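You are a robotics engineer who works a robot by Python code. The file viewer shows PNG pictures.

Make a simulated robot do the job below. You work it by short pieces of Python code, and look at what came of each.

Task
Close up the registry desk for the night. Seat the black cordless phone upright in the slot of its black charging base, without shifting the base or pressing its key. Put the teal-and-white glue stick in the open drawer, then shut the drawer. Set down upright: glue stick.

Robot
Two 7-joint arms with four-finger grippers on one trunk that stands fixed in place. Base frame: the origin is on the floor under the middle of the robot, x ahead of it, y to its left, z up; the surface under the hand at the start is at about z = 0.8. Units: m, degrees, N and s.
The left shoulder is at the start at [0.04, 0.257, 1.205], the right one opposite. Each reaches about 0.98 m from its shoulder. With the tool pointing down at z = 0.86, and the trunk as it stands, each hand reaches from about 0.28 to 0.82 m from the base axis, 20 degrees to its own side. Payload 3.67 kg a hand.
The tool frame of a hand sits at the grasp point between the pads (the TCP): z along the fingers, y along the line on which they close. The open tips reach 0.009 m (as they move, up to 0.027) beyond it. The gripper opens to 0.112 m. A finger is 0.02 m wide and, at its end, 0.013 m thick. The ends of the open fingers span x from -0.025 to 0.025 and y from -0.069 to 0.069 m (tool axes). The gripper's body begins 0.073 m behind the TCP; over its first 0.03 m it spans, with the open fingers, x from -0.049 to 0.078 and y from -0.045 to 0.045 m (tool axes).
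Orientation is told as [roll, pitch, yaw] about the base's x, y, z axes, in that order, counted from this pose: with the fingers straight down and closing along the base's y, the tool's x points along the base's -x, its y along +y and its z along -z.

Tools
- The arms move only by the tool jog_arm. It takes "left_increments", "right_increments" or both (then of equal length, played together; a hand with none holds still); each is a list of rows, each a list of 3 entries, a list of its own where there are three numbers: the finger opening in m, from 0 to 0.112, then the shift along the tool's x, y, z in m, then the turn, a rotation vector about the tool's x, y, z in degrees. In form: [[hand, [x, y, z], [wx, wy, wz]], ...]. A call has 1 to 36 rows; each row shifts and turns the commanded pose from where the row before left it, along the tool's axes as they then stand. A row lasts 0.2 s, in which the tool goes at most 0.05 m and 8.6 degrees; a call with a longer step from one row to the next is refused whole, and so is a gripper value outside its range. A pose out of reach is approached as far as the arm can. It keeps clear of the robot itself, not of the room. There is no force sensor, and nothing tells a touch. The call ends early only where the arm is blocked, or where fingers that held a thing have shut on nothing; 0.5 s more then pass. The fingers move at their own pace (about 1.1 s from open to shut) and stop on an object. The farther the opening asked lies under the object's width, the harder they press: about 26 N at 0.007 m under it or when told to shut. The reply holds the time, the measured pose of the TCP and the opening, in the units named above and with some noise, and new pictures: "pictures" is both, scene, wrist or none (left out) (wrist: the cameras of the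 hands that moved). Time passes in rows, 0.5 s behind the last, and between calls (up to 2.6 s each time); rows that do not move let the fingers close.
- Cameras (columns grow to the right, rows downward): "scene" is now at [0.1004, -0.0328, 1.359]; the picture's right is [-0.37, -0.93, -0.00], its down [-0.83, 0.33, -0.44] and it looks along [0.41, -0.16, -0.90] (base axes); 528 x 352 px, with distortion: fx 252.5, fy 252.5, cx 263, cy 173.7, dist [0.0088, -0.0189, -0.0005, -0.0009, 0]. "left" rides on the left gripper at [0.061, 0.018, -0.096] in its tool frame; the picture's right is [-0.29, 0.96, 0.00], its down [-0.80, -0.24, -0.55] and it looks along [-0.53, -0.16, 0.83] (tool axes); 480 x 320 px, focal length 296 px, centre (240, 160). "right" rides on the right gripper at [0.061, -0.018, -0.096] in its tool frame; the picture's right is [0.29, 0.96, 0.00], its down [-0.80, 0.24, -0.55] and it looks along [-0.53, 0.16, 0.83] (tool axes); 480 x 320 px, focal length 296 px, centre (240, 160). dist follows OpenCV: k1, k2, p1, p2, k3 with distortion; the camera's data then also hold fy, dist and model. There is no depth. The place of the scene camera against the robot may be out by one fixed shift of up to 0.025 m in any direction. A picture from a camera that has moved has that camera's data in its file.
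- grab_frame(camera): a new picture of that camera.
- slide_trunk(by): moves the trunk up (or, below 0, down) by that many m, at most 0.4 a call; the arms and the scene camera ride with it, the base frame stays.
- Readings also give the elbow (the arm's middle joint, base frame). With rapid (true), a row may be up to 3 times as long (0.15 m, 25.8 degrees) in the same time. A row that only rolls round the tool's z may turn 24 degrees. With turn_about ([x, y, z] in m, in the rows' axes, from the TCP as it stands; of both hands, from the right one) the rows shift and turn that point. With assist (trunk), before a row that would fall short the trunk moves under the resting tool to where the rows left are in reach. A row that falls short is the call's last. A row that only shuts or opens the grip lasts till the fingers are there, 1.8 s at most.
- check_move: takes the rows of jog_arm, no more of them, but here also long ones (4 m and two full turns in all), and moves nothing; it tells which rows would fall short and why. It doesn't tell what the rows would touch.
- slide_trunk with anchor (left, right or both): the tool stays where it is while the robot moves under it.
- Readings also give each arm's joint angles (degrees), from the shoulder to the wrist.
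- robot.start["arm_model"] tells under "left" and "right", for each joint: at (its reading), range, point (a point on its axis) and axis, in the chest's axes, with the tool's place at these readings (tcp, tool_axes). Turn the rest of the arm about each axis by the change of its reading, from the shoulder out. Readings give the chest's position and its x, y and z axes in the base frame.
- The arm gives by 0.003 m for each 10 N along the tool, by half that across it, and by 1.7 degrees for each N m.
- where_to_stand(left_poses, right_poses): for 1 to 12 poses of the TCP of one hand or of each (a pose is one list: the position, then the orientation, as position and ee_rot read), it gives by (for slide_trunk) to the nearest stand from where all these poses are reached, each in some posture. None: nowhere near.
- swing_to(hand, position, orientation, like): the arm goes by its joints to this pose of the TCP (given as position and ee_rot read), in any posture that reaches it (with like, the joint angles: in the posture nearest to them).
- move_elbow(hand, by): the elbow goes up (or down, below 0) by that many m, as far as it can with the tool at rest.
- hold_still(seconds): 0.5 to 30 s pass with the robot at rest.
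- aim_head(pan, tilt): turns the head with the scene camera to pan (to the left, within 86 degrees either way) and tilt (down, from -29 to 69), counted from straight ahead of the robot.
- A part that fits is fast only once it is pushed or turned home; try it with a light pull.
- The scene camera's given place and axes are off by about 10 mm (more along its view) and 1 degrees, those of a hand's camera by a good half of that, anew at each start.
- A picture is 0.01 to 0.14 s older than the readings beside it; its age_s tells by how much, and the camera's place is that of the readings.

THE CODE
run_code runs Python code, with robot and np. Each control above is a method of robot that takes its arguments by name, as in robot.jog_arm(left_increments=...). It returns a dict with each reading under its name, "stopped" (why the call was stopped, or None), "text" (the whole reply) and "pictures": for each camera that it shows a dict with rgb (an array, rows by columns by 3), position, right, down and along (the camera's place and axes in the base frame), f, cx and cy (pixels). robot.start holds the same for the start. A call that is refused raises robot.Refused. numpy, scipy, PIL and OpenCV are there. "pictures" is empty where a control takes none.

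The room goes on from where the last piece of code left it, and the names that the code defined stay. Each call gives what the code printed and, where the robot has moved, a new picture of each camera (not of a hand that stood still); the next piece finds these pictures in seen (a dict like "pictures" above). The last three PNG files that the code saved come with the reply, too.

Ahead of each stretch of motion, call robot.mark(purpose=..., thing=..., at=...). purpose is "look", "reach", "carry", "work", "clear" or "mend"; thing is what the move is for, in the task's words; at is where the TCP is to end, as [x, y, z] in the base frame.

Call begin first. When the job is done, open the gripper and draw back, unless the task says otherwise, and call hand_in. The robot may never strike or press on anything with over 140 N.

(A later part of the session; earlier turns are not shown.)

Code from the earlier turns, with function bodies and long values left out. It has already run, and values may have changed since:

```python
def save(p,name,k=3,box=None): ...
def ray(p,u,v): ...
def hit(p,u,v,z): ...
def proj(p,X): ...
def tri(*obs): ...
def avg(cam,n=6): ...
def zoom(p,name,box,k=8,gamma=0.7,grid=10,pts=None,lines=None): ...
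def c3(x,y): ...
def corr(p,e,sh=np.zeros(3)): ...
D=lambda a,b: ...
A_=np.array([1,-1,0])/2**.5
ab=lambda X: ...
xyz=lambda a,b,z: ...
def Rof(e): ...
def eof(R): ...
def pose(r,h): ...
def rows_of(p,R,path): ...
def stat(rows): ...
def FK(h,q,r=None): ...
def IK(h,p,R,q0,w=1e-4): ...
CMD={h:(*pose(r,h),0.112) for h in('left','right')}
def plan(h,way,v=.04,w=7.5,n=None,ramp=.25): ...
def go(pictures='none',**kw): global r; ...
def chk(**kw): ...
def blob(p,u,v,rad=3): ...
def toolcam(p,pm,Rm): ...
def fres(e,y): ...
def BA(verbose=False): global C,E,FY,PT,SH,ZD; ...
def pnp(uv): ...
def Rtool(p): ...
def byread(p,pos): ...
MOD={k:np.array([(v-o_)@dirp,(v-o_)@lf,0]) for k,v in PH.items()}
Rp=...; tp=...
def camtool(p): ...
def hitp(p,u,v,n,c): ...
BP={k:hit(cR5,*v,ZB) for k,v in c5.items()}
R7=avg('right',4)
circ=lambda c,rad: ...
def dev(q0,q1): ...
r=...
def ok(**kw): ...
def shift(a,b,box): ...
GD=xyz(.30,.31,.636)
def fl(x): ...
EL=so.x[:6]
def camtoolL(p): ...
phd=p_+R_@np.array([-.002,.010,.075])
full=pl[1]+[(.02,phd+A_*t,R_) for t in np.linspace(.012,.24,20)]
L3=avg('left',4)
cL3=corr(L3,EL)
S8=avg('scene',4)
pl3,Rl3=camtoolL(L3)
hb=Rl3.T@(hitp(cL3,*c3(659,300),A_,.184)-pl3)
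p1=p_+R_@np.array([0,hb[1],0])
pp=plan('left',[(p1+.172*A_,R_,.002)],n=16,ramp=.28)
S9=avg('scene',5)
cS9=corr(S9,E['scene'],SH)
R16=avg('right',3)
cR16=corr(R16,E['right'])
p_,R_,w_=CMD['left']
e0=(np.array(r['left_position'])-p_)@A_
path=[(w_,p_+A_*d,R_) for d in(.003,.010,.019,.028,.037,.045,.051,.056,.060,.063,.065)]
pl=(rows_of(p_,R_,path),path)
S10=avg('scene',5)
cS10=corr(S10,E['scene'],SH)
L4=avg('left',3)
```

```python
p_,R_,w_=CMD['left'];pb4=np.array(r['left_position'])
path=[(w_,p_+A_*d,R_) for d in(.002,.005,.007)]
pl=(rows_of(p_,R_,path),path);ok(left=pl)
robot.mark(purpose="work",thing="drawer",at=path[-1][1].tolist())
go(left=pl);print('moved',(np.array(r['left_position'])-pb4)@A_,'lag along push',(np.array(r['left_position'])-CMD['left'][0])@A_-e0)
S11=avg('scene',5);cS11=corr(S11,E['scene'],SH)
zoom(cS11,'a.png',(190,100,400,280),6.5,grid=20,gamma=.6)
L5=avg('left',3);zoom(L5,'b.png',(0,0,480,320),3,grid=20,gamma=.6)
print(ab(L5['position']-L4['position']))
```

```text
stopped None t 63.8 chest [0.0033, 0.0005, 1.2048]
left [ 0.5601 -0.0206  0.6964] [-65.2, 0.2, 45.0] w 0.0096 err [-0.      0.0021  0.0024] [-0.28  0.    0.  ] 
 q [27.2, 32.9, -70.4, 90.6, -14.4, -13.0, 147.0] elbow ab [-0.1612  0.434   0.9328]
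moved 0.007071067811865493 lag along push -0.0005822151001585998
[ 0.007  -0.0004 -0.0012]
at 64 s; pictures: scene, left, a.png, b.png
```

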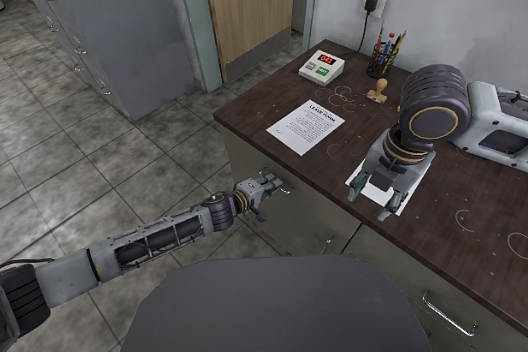

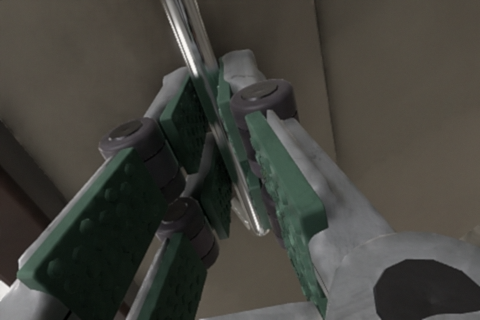

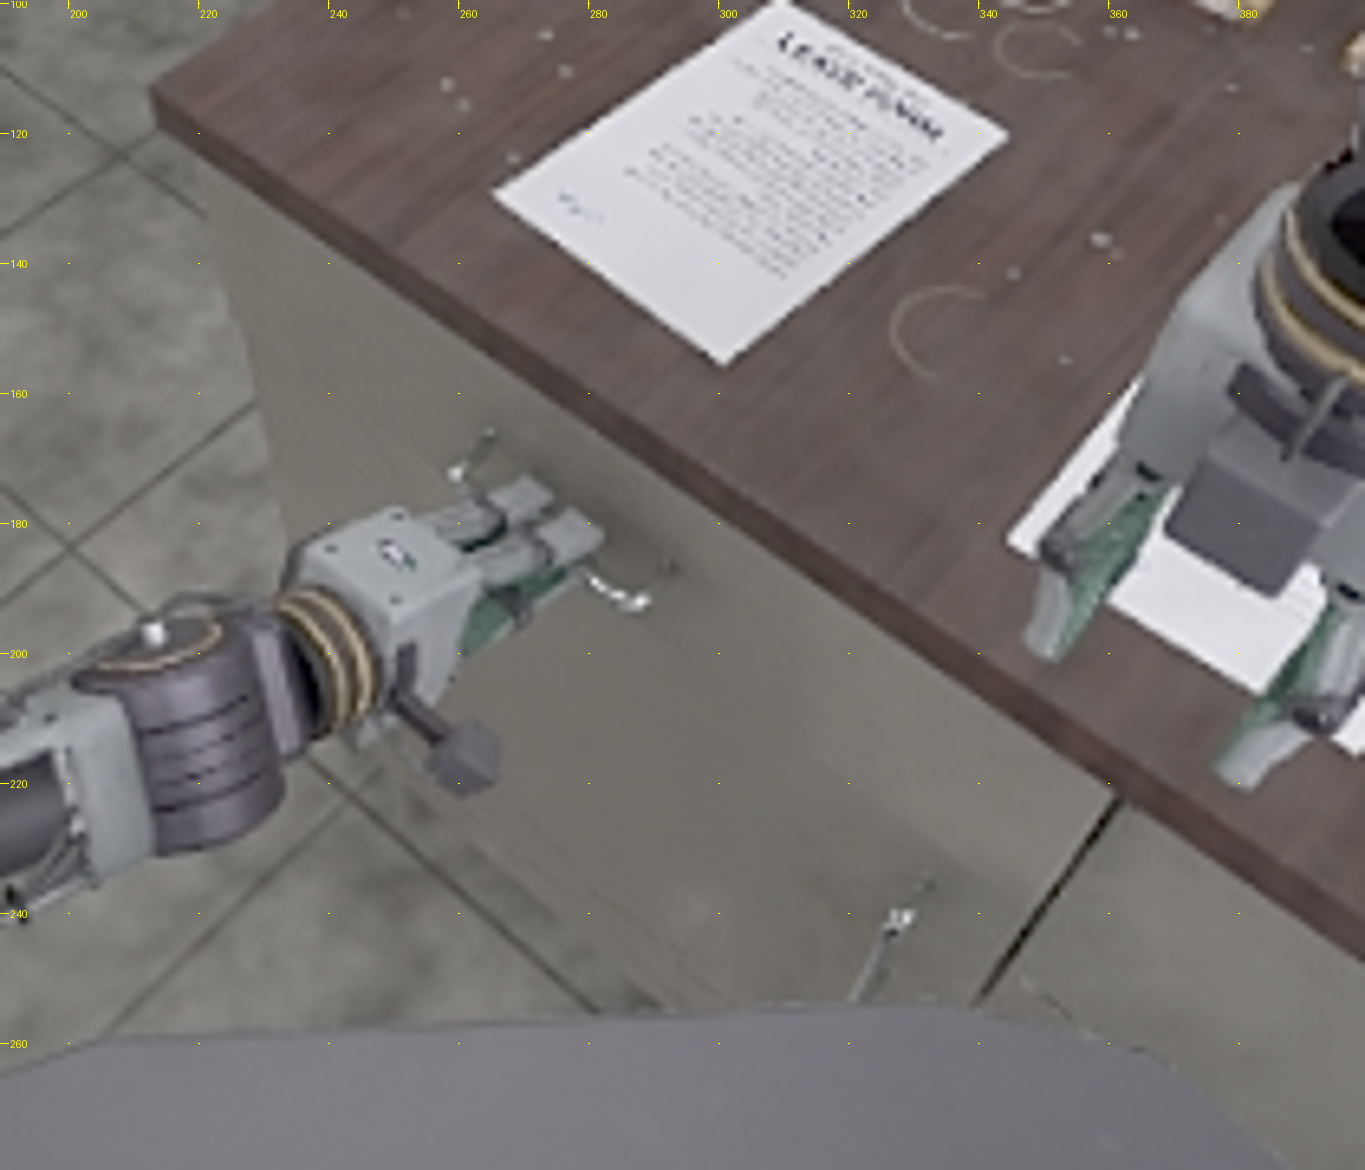

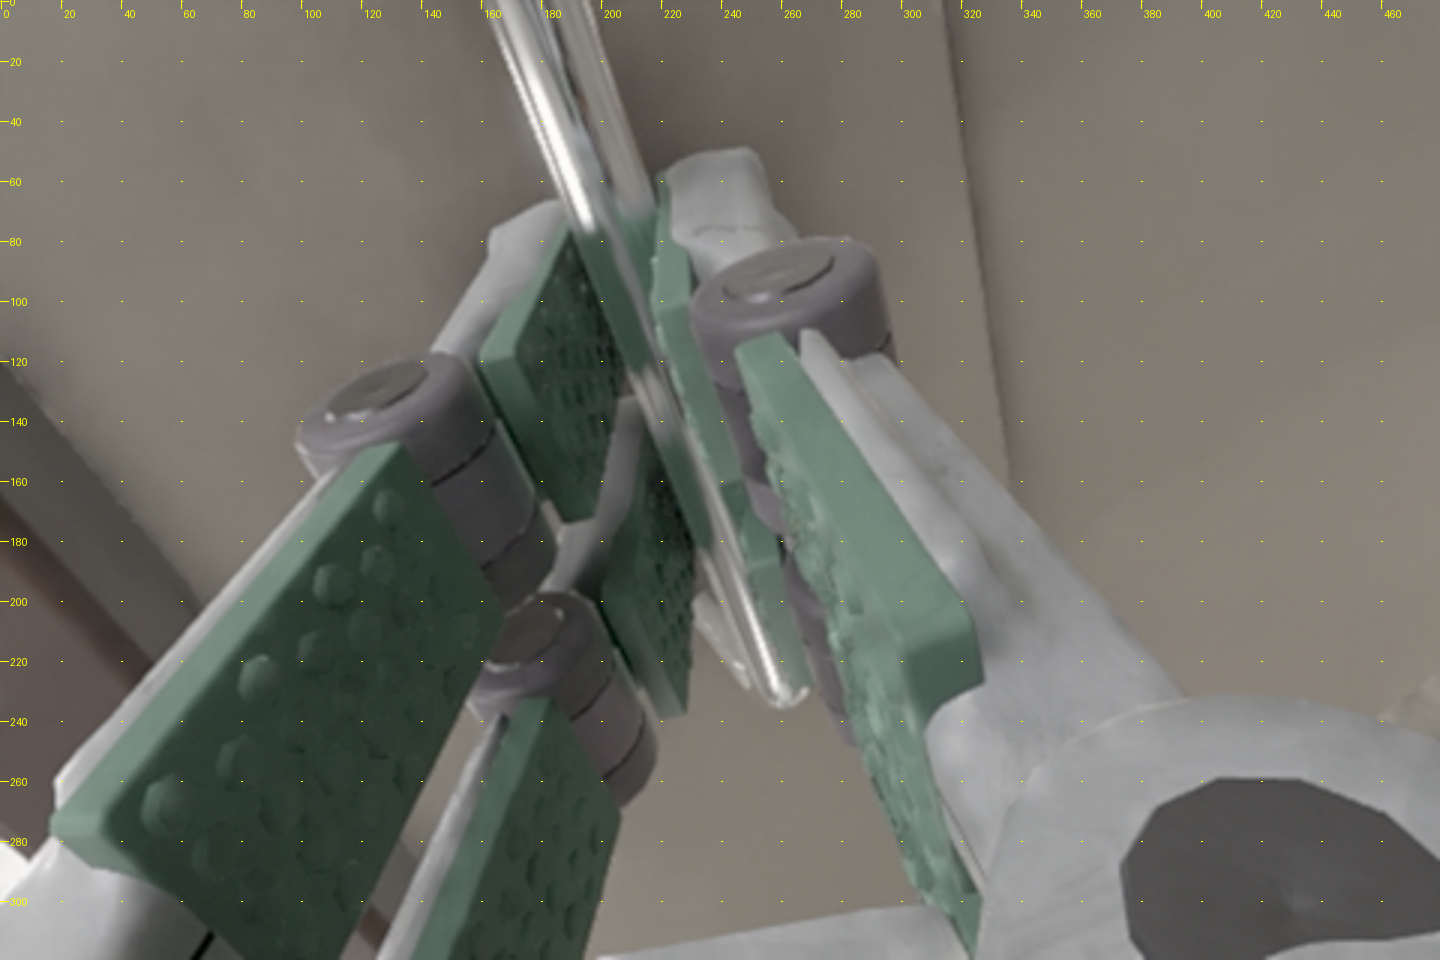

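```python
p_,R_,w_=CMD['left'];pb4=np.array(r['left_position'])
path=[(w_,p_+A_*d,R_) for d in(.002,.005,.008,.010)]
pl=(rows_of(p_,R_,path),path);ok(left=pl)
robot.mark(purpose="work",thing="drawer",at=path[-1][1].tolist())
go(left=pl);print('moved',(np.array(r['left_position'])-pb4)@A_,'lag along push',(np.array(r['left_position'])-CMD['left'][0])@A_-e0)
S12=avg('scene',5);cS12=corr(S12,E['scene'],SH)
zoom(cS12,'a.png',(190,100,400,280),6.5,grid=20,gamma=.6)
L6=avg('left',3);zoom(L6,'b.png',(0,0,480,320),3,grid=20,gamma=.6)
print(ab(L6['position']-L5['position']))
```

```text
stopped None t 64.9 chest [0.0019, -0.0005, 1.2058]
left [ 0.5645 -0.0258  0.6963] [-65.2, 0.2, 45.0] w 0.0096 err [-0.0027  0.004   0.0023] [-0.28  0.    0.  ] 
 q [28.1, 32.0, -70.9, 89.4, -13.7, -13.0, 146.7] elbow ab [-0.1548  0.4351  0.9317]
moved 0.006788225099390827 lag along push -0.0037939900007677926
[0.0075 0.0004 0.0001]
at 65 s; pictures: scene, left, a.png, b.png
```

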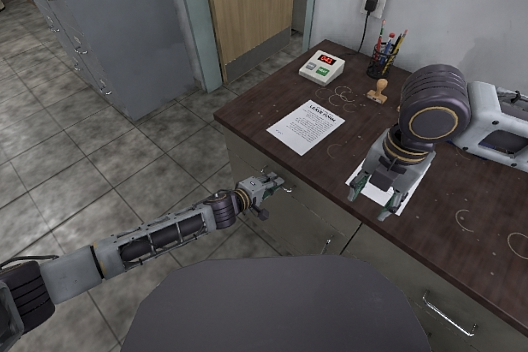

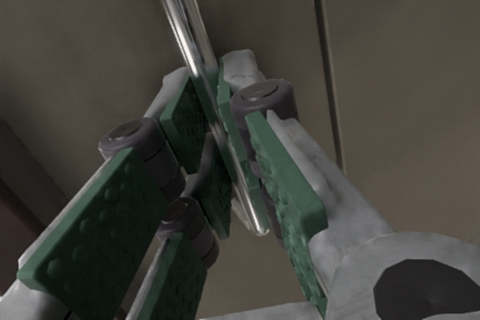

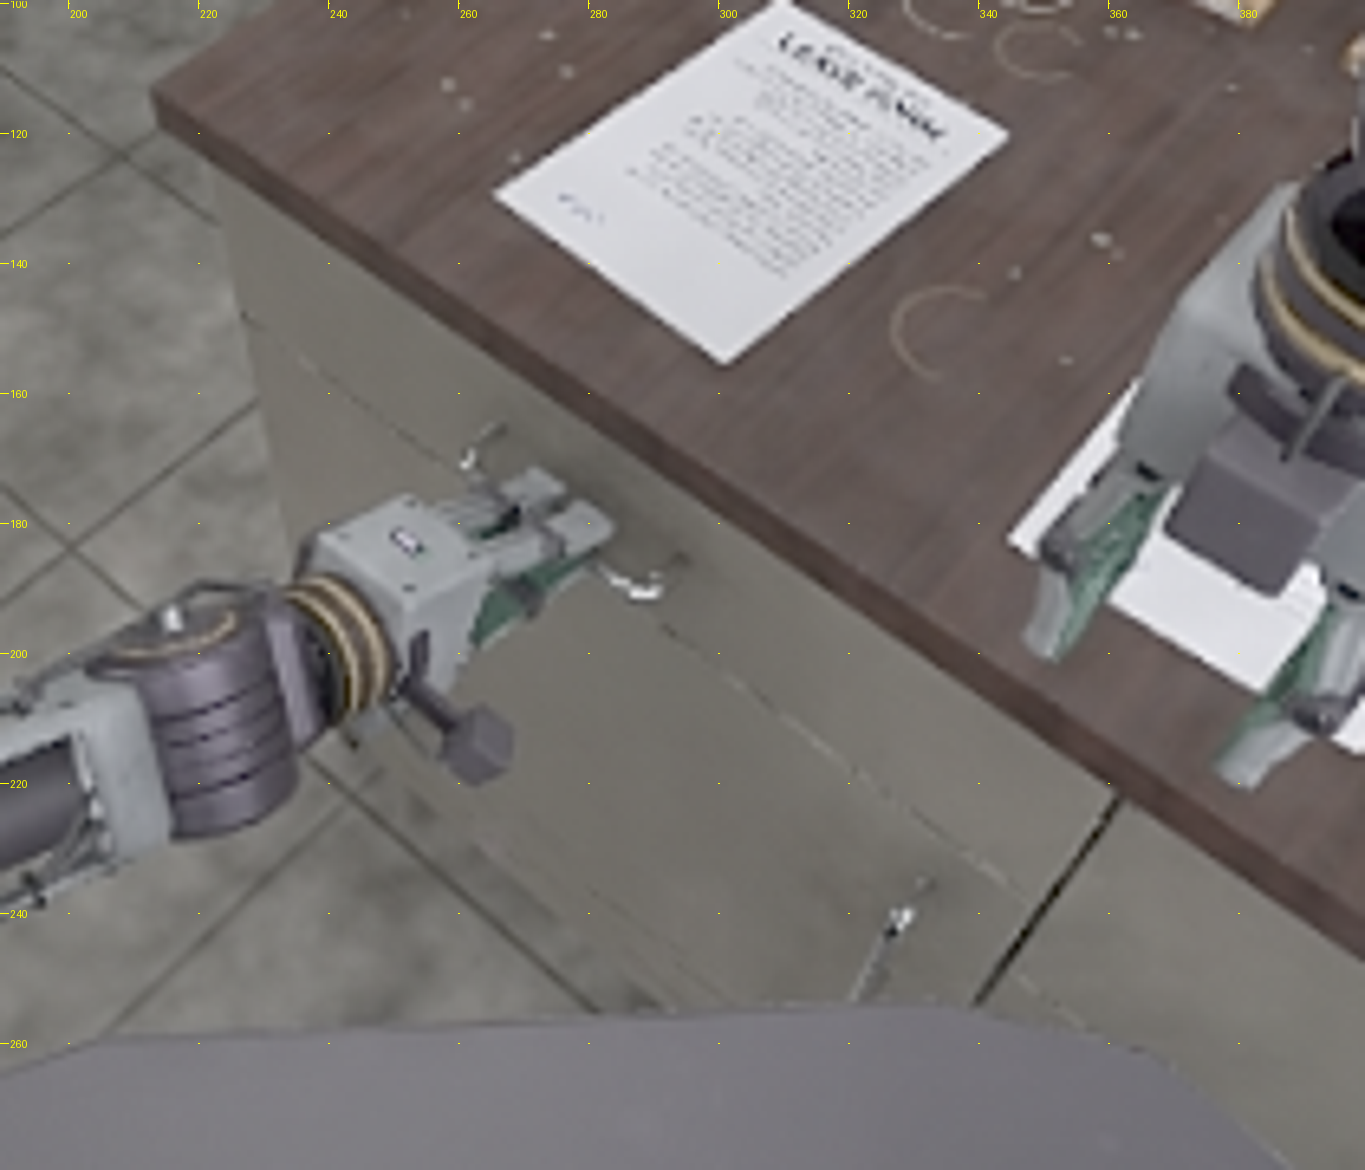

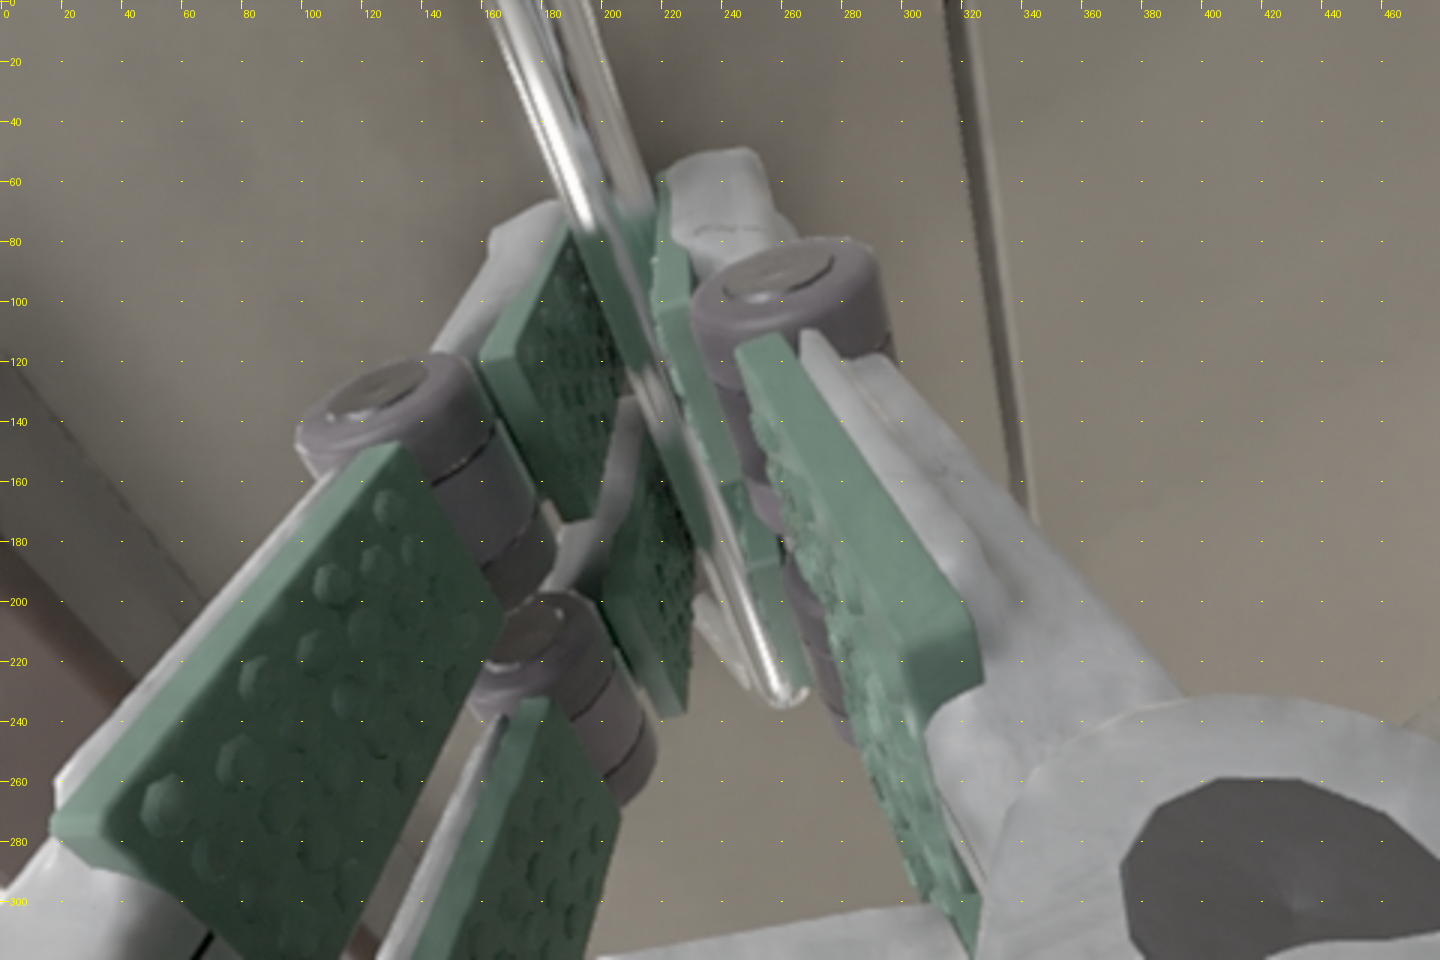

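```python
p_,R_,w_=CMD['left']
p1=p_-.003*A_;pe=p1-.10*R_[:,2]
CMD['left']=(p1,R_,.027)
pp=plan('left',[(p1-.03*R_[:,2],R_,.027),(pe,R_,.06)],v=.025)
path=[(w_,p1,R_),(.027,p1,R_)]+pp[1];pl=(rows_of(p_,R_,path),path);ok(left=pl)
robot.mark(purpose="clear",thing="drawer",at=pe.tolist())
go(left=pl)
S13=avg('scene',5)
zoom(S13,'a.png',(190,100,400,280),6.5,grid=20,gamma=.6)
```

```text
stopped None t 67.1 chest [0.0043, -0.0009, 1.2042]
left [0.4999 0.0374 0.7382] [-64.8, 0.1, 45.2] w 0.0603 err [-0.0011  0.001   0.002 ] [0.07 0.21 0.2 ] 
 q [21.1, 47.1, -67.7, 108.4, -15.0, -16.6, 148.1] elbow ab [-0.2444  0.4533  0.9656]
at 67 s; pictures: scene, left, a.png
```

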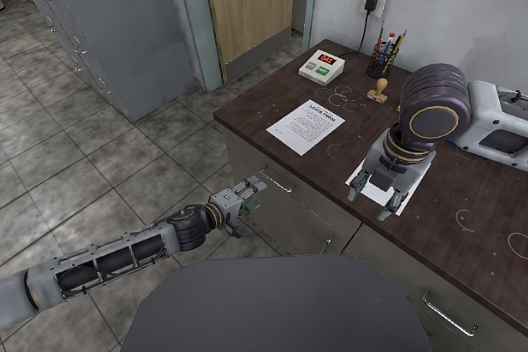

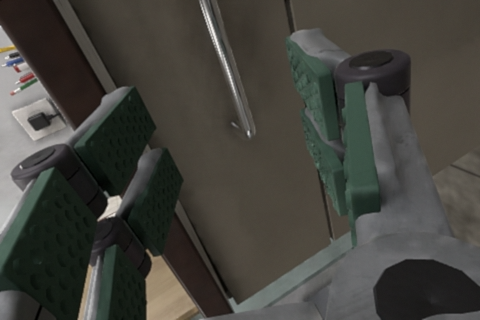

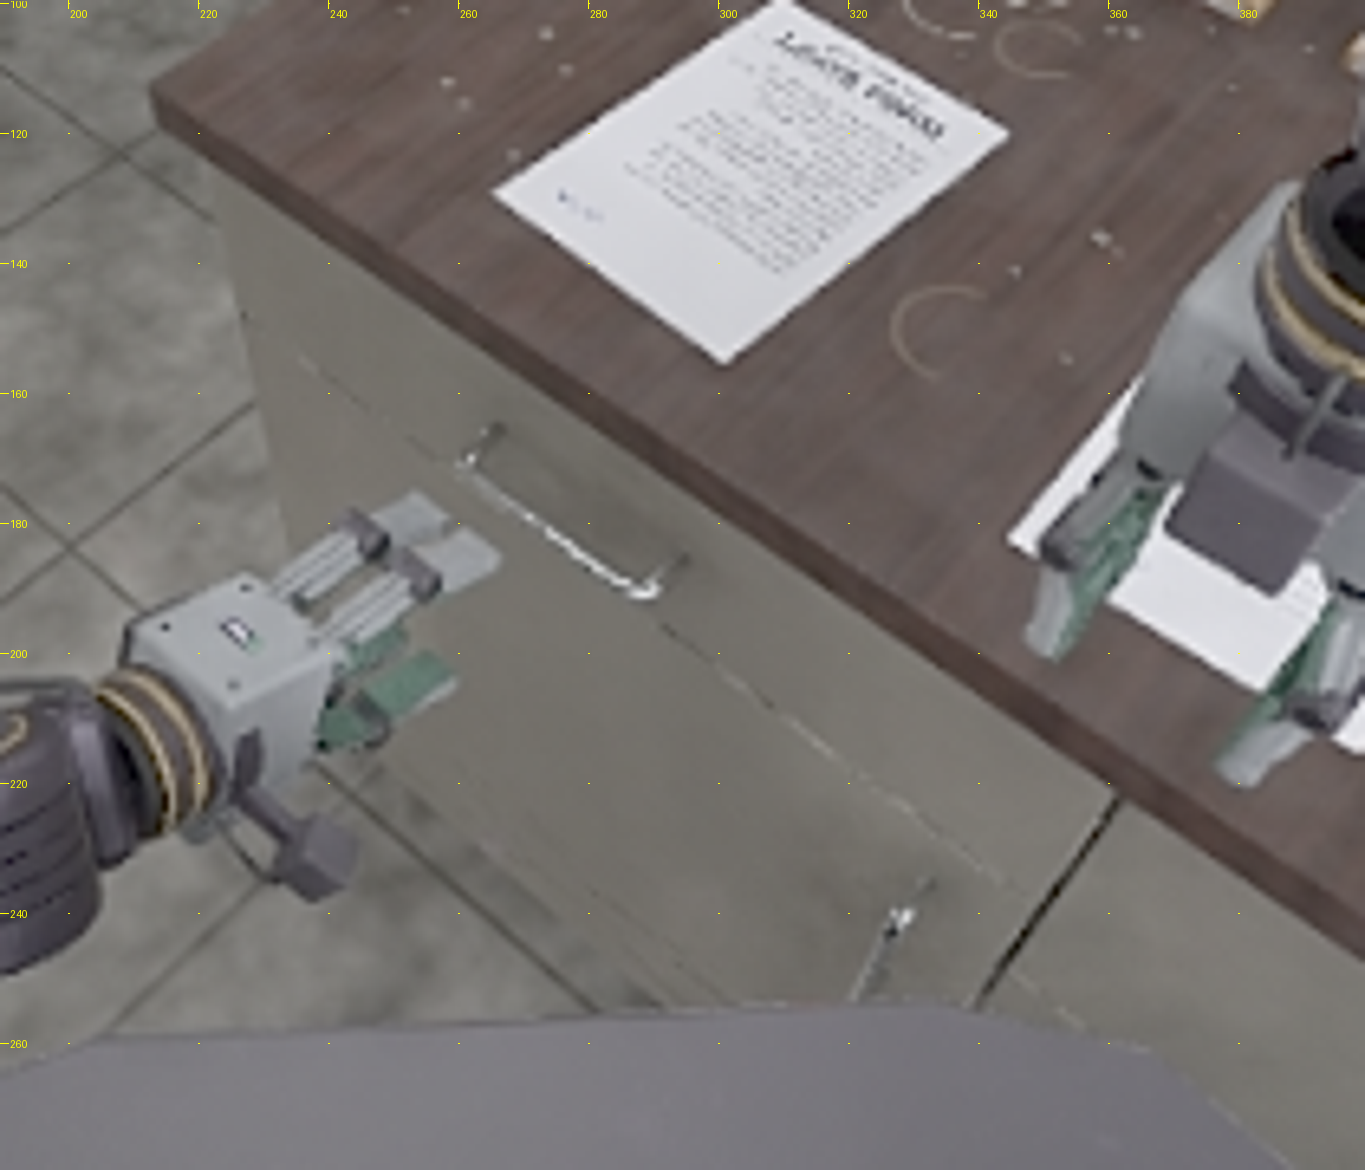

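```python
robot.mark(purpose="look",thing="black cordless phone and charging base",at=CMD['right'][0].tolist())
r=robot.aim_head(pan=-45,tilt=25)
S14=avg('scene',5);cS14=corr(S14,E['scene'],SH)
pt7,Rt7=camtool(R7);X=np.array([pt7+Rt7@(tp+Rp@v) for v in MOD.values()]);u,v=proj(cS14,X).mean(0).astype(int)
zoom(cS14,'a.png',(u-60,v-45,u+50,v+55),9,pts=list(X[:4])+list(BP.values()))
```

```text
at 69 s; pictures: scene, a.png
```

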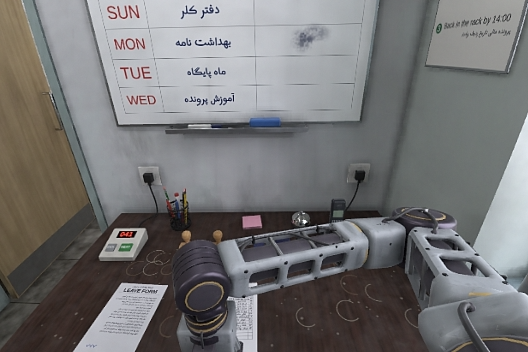

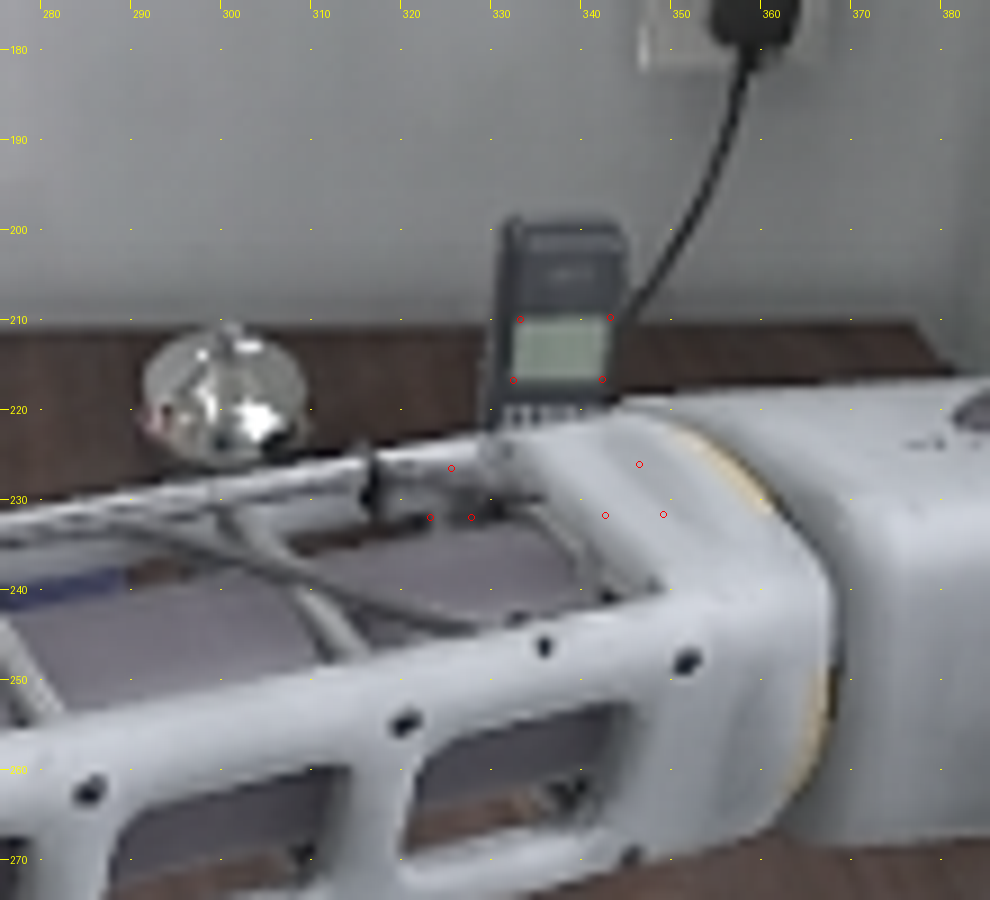

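Request:
hand_in()

```text
Handed in.
```

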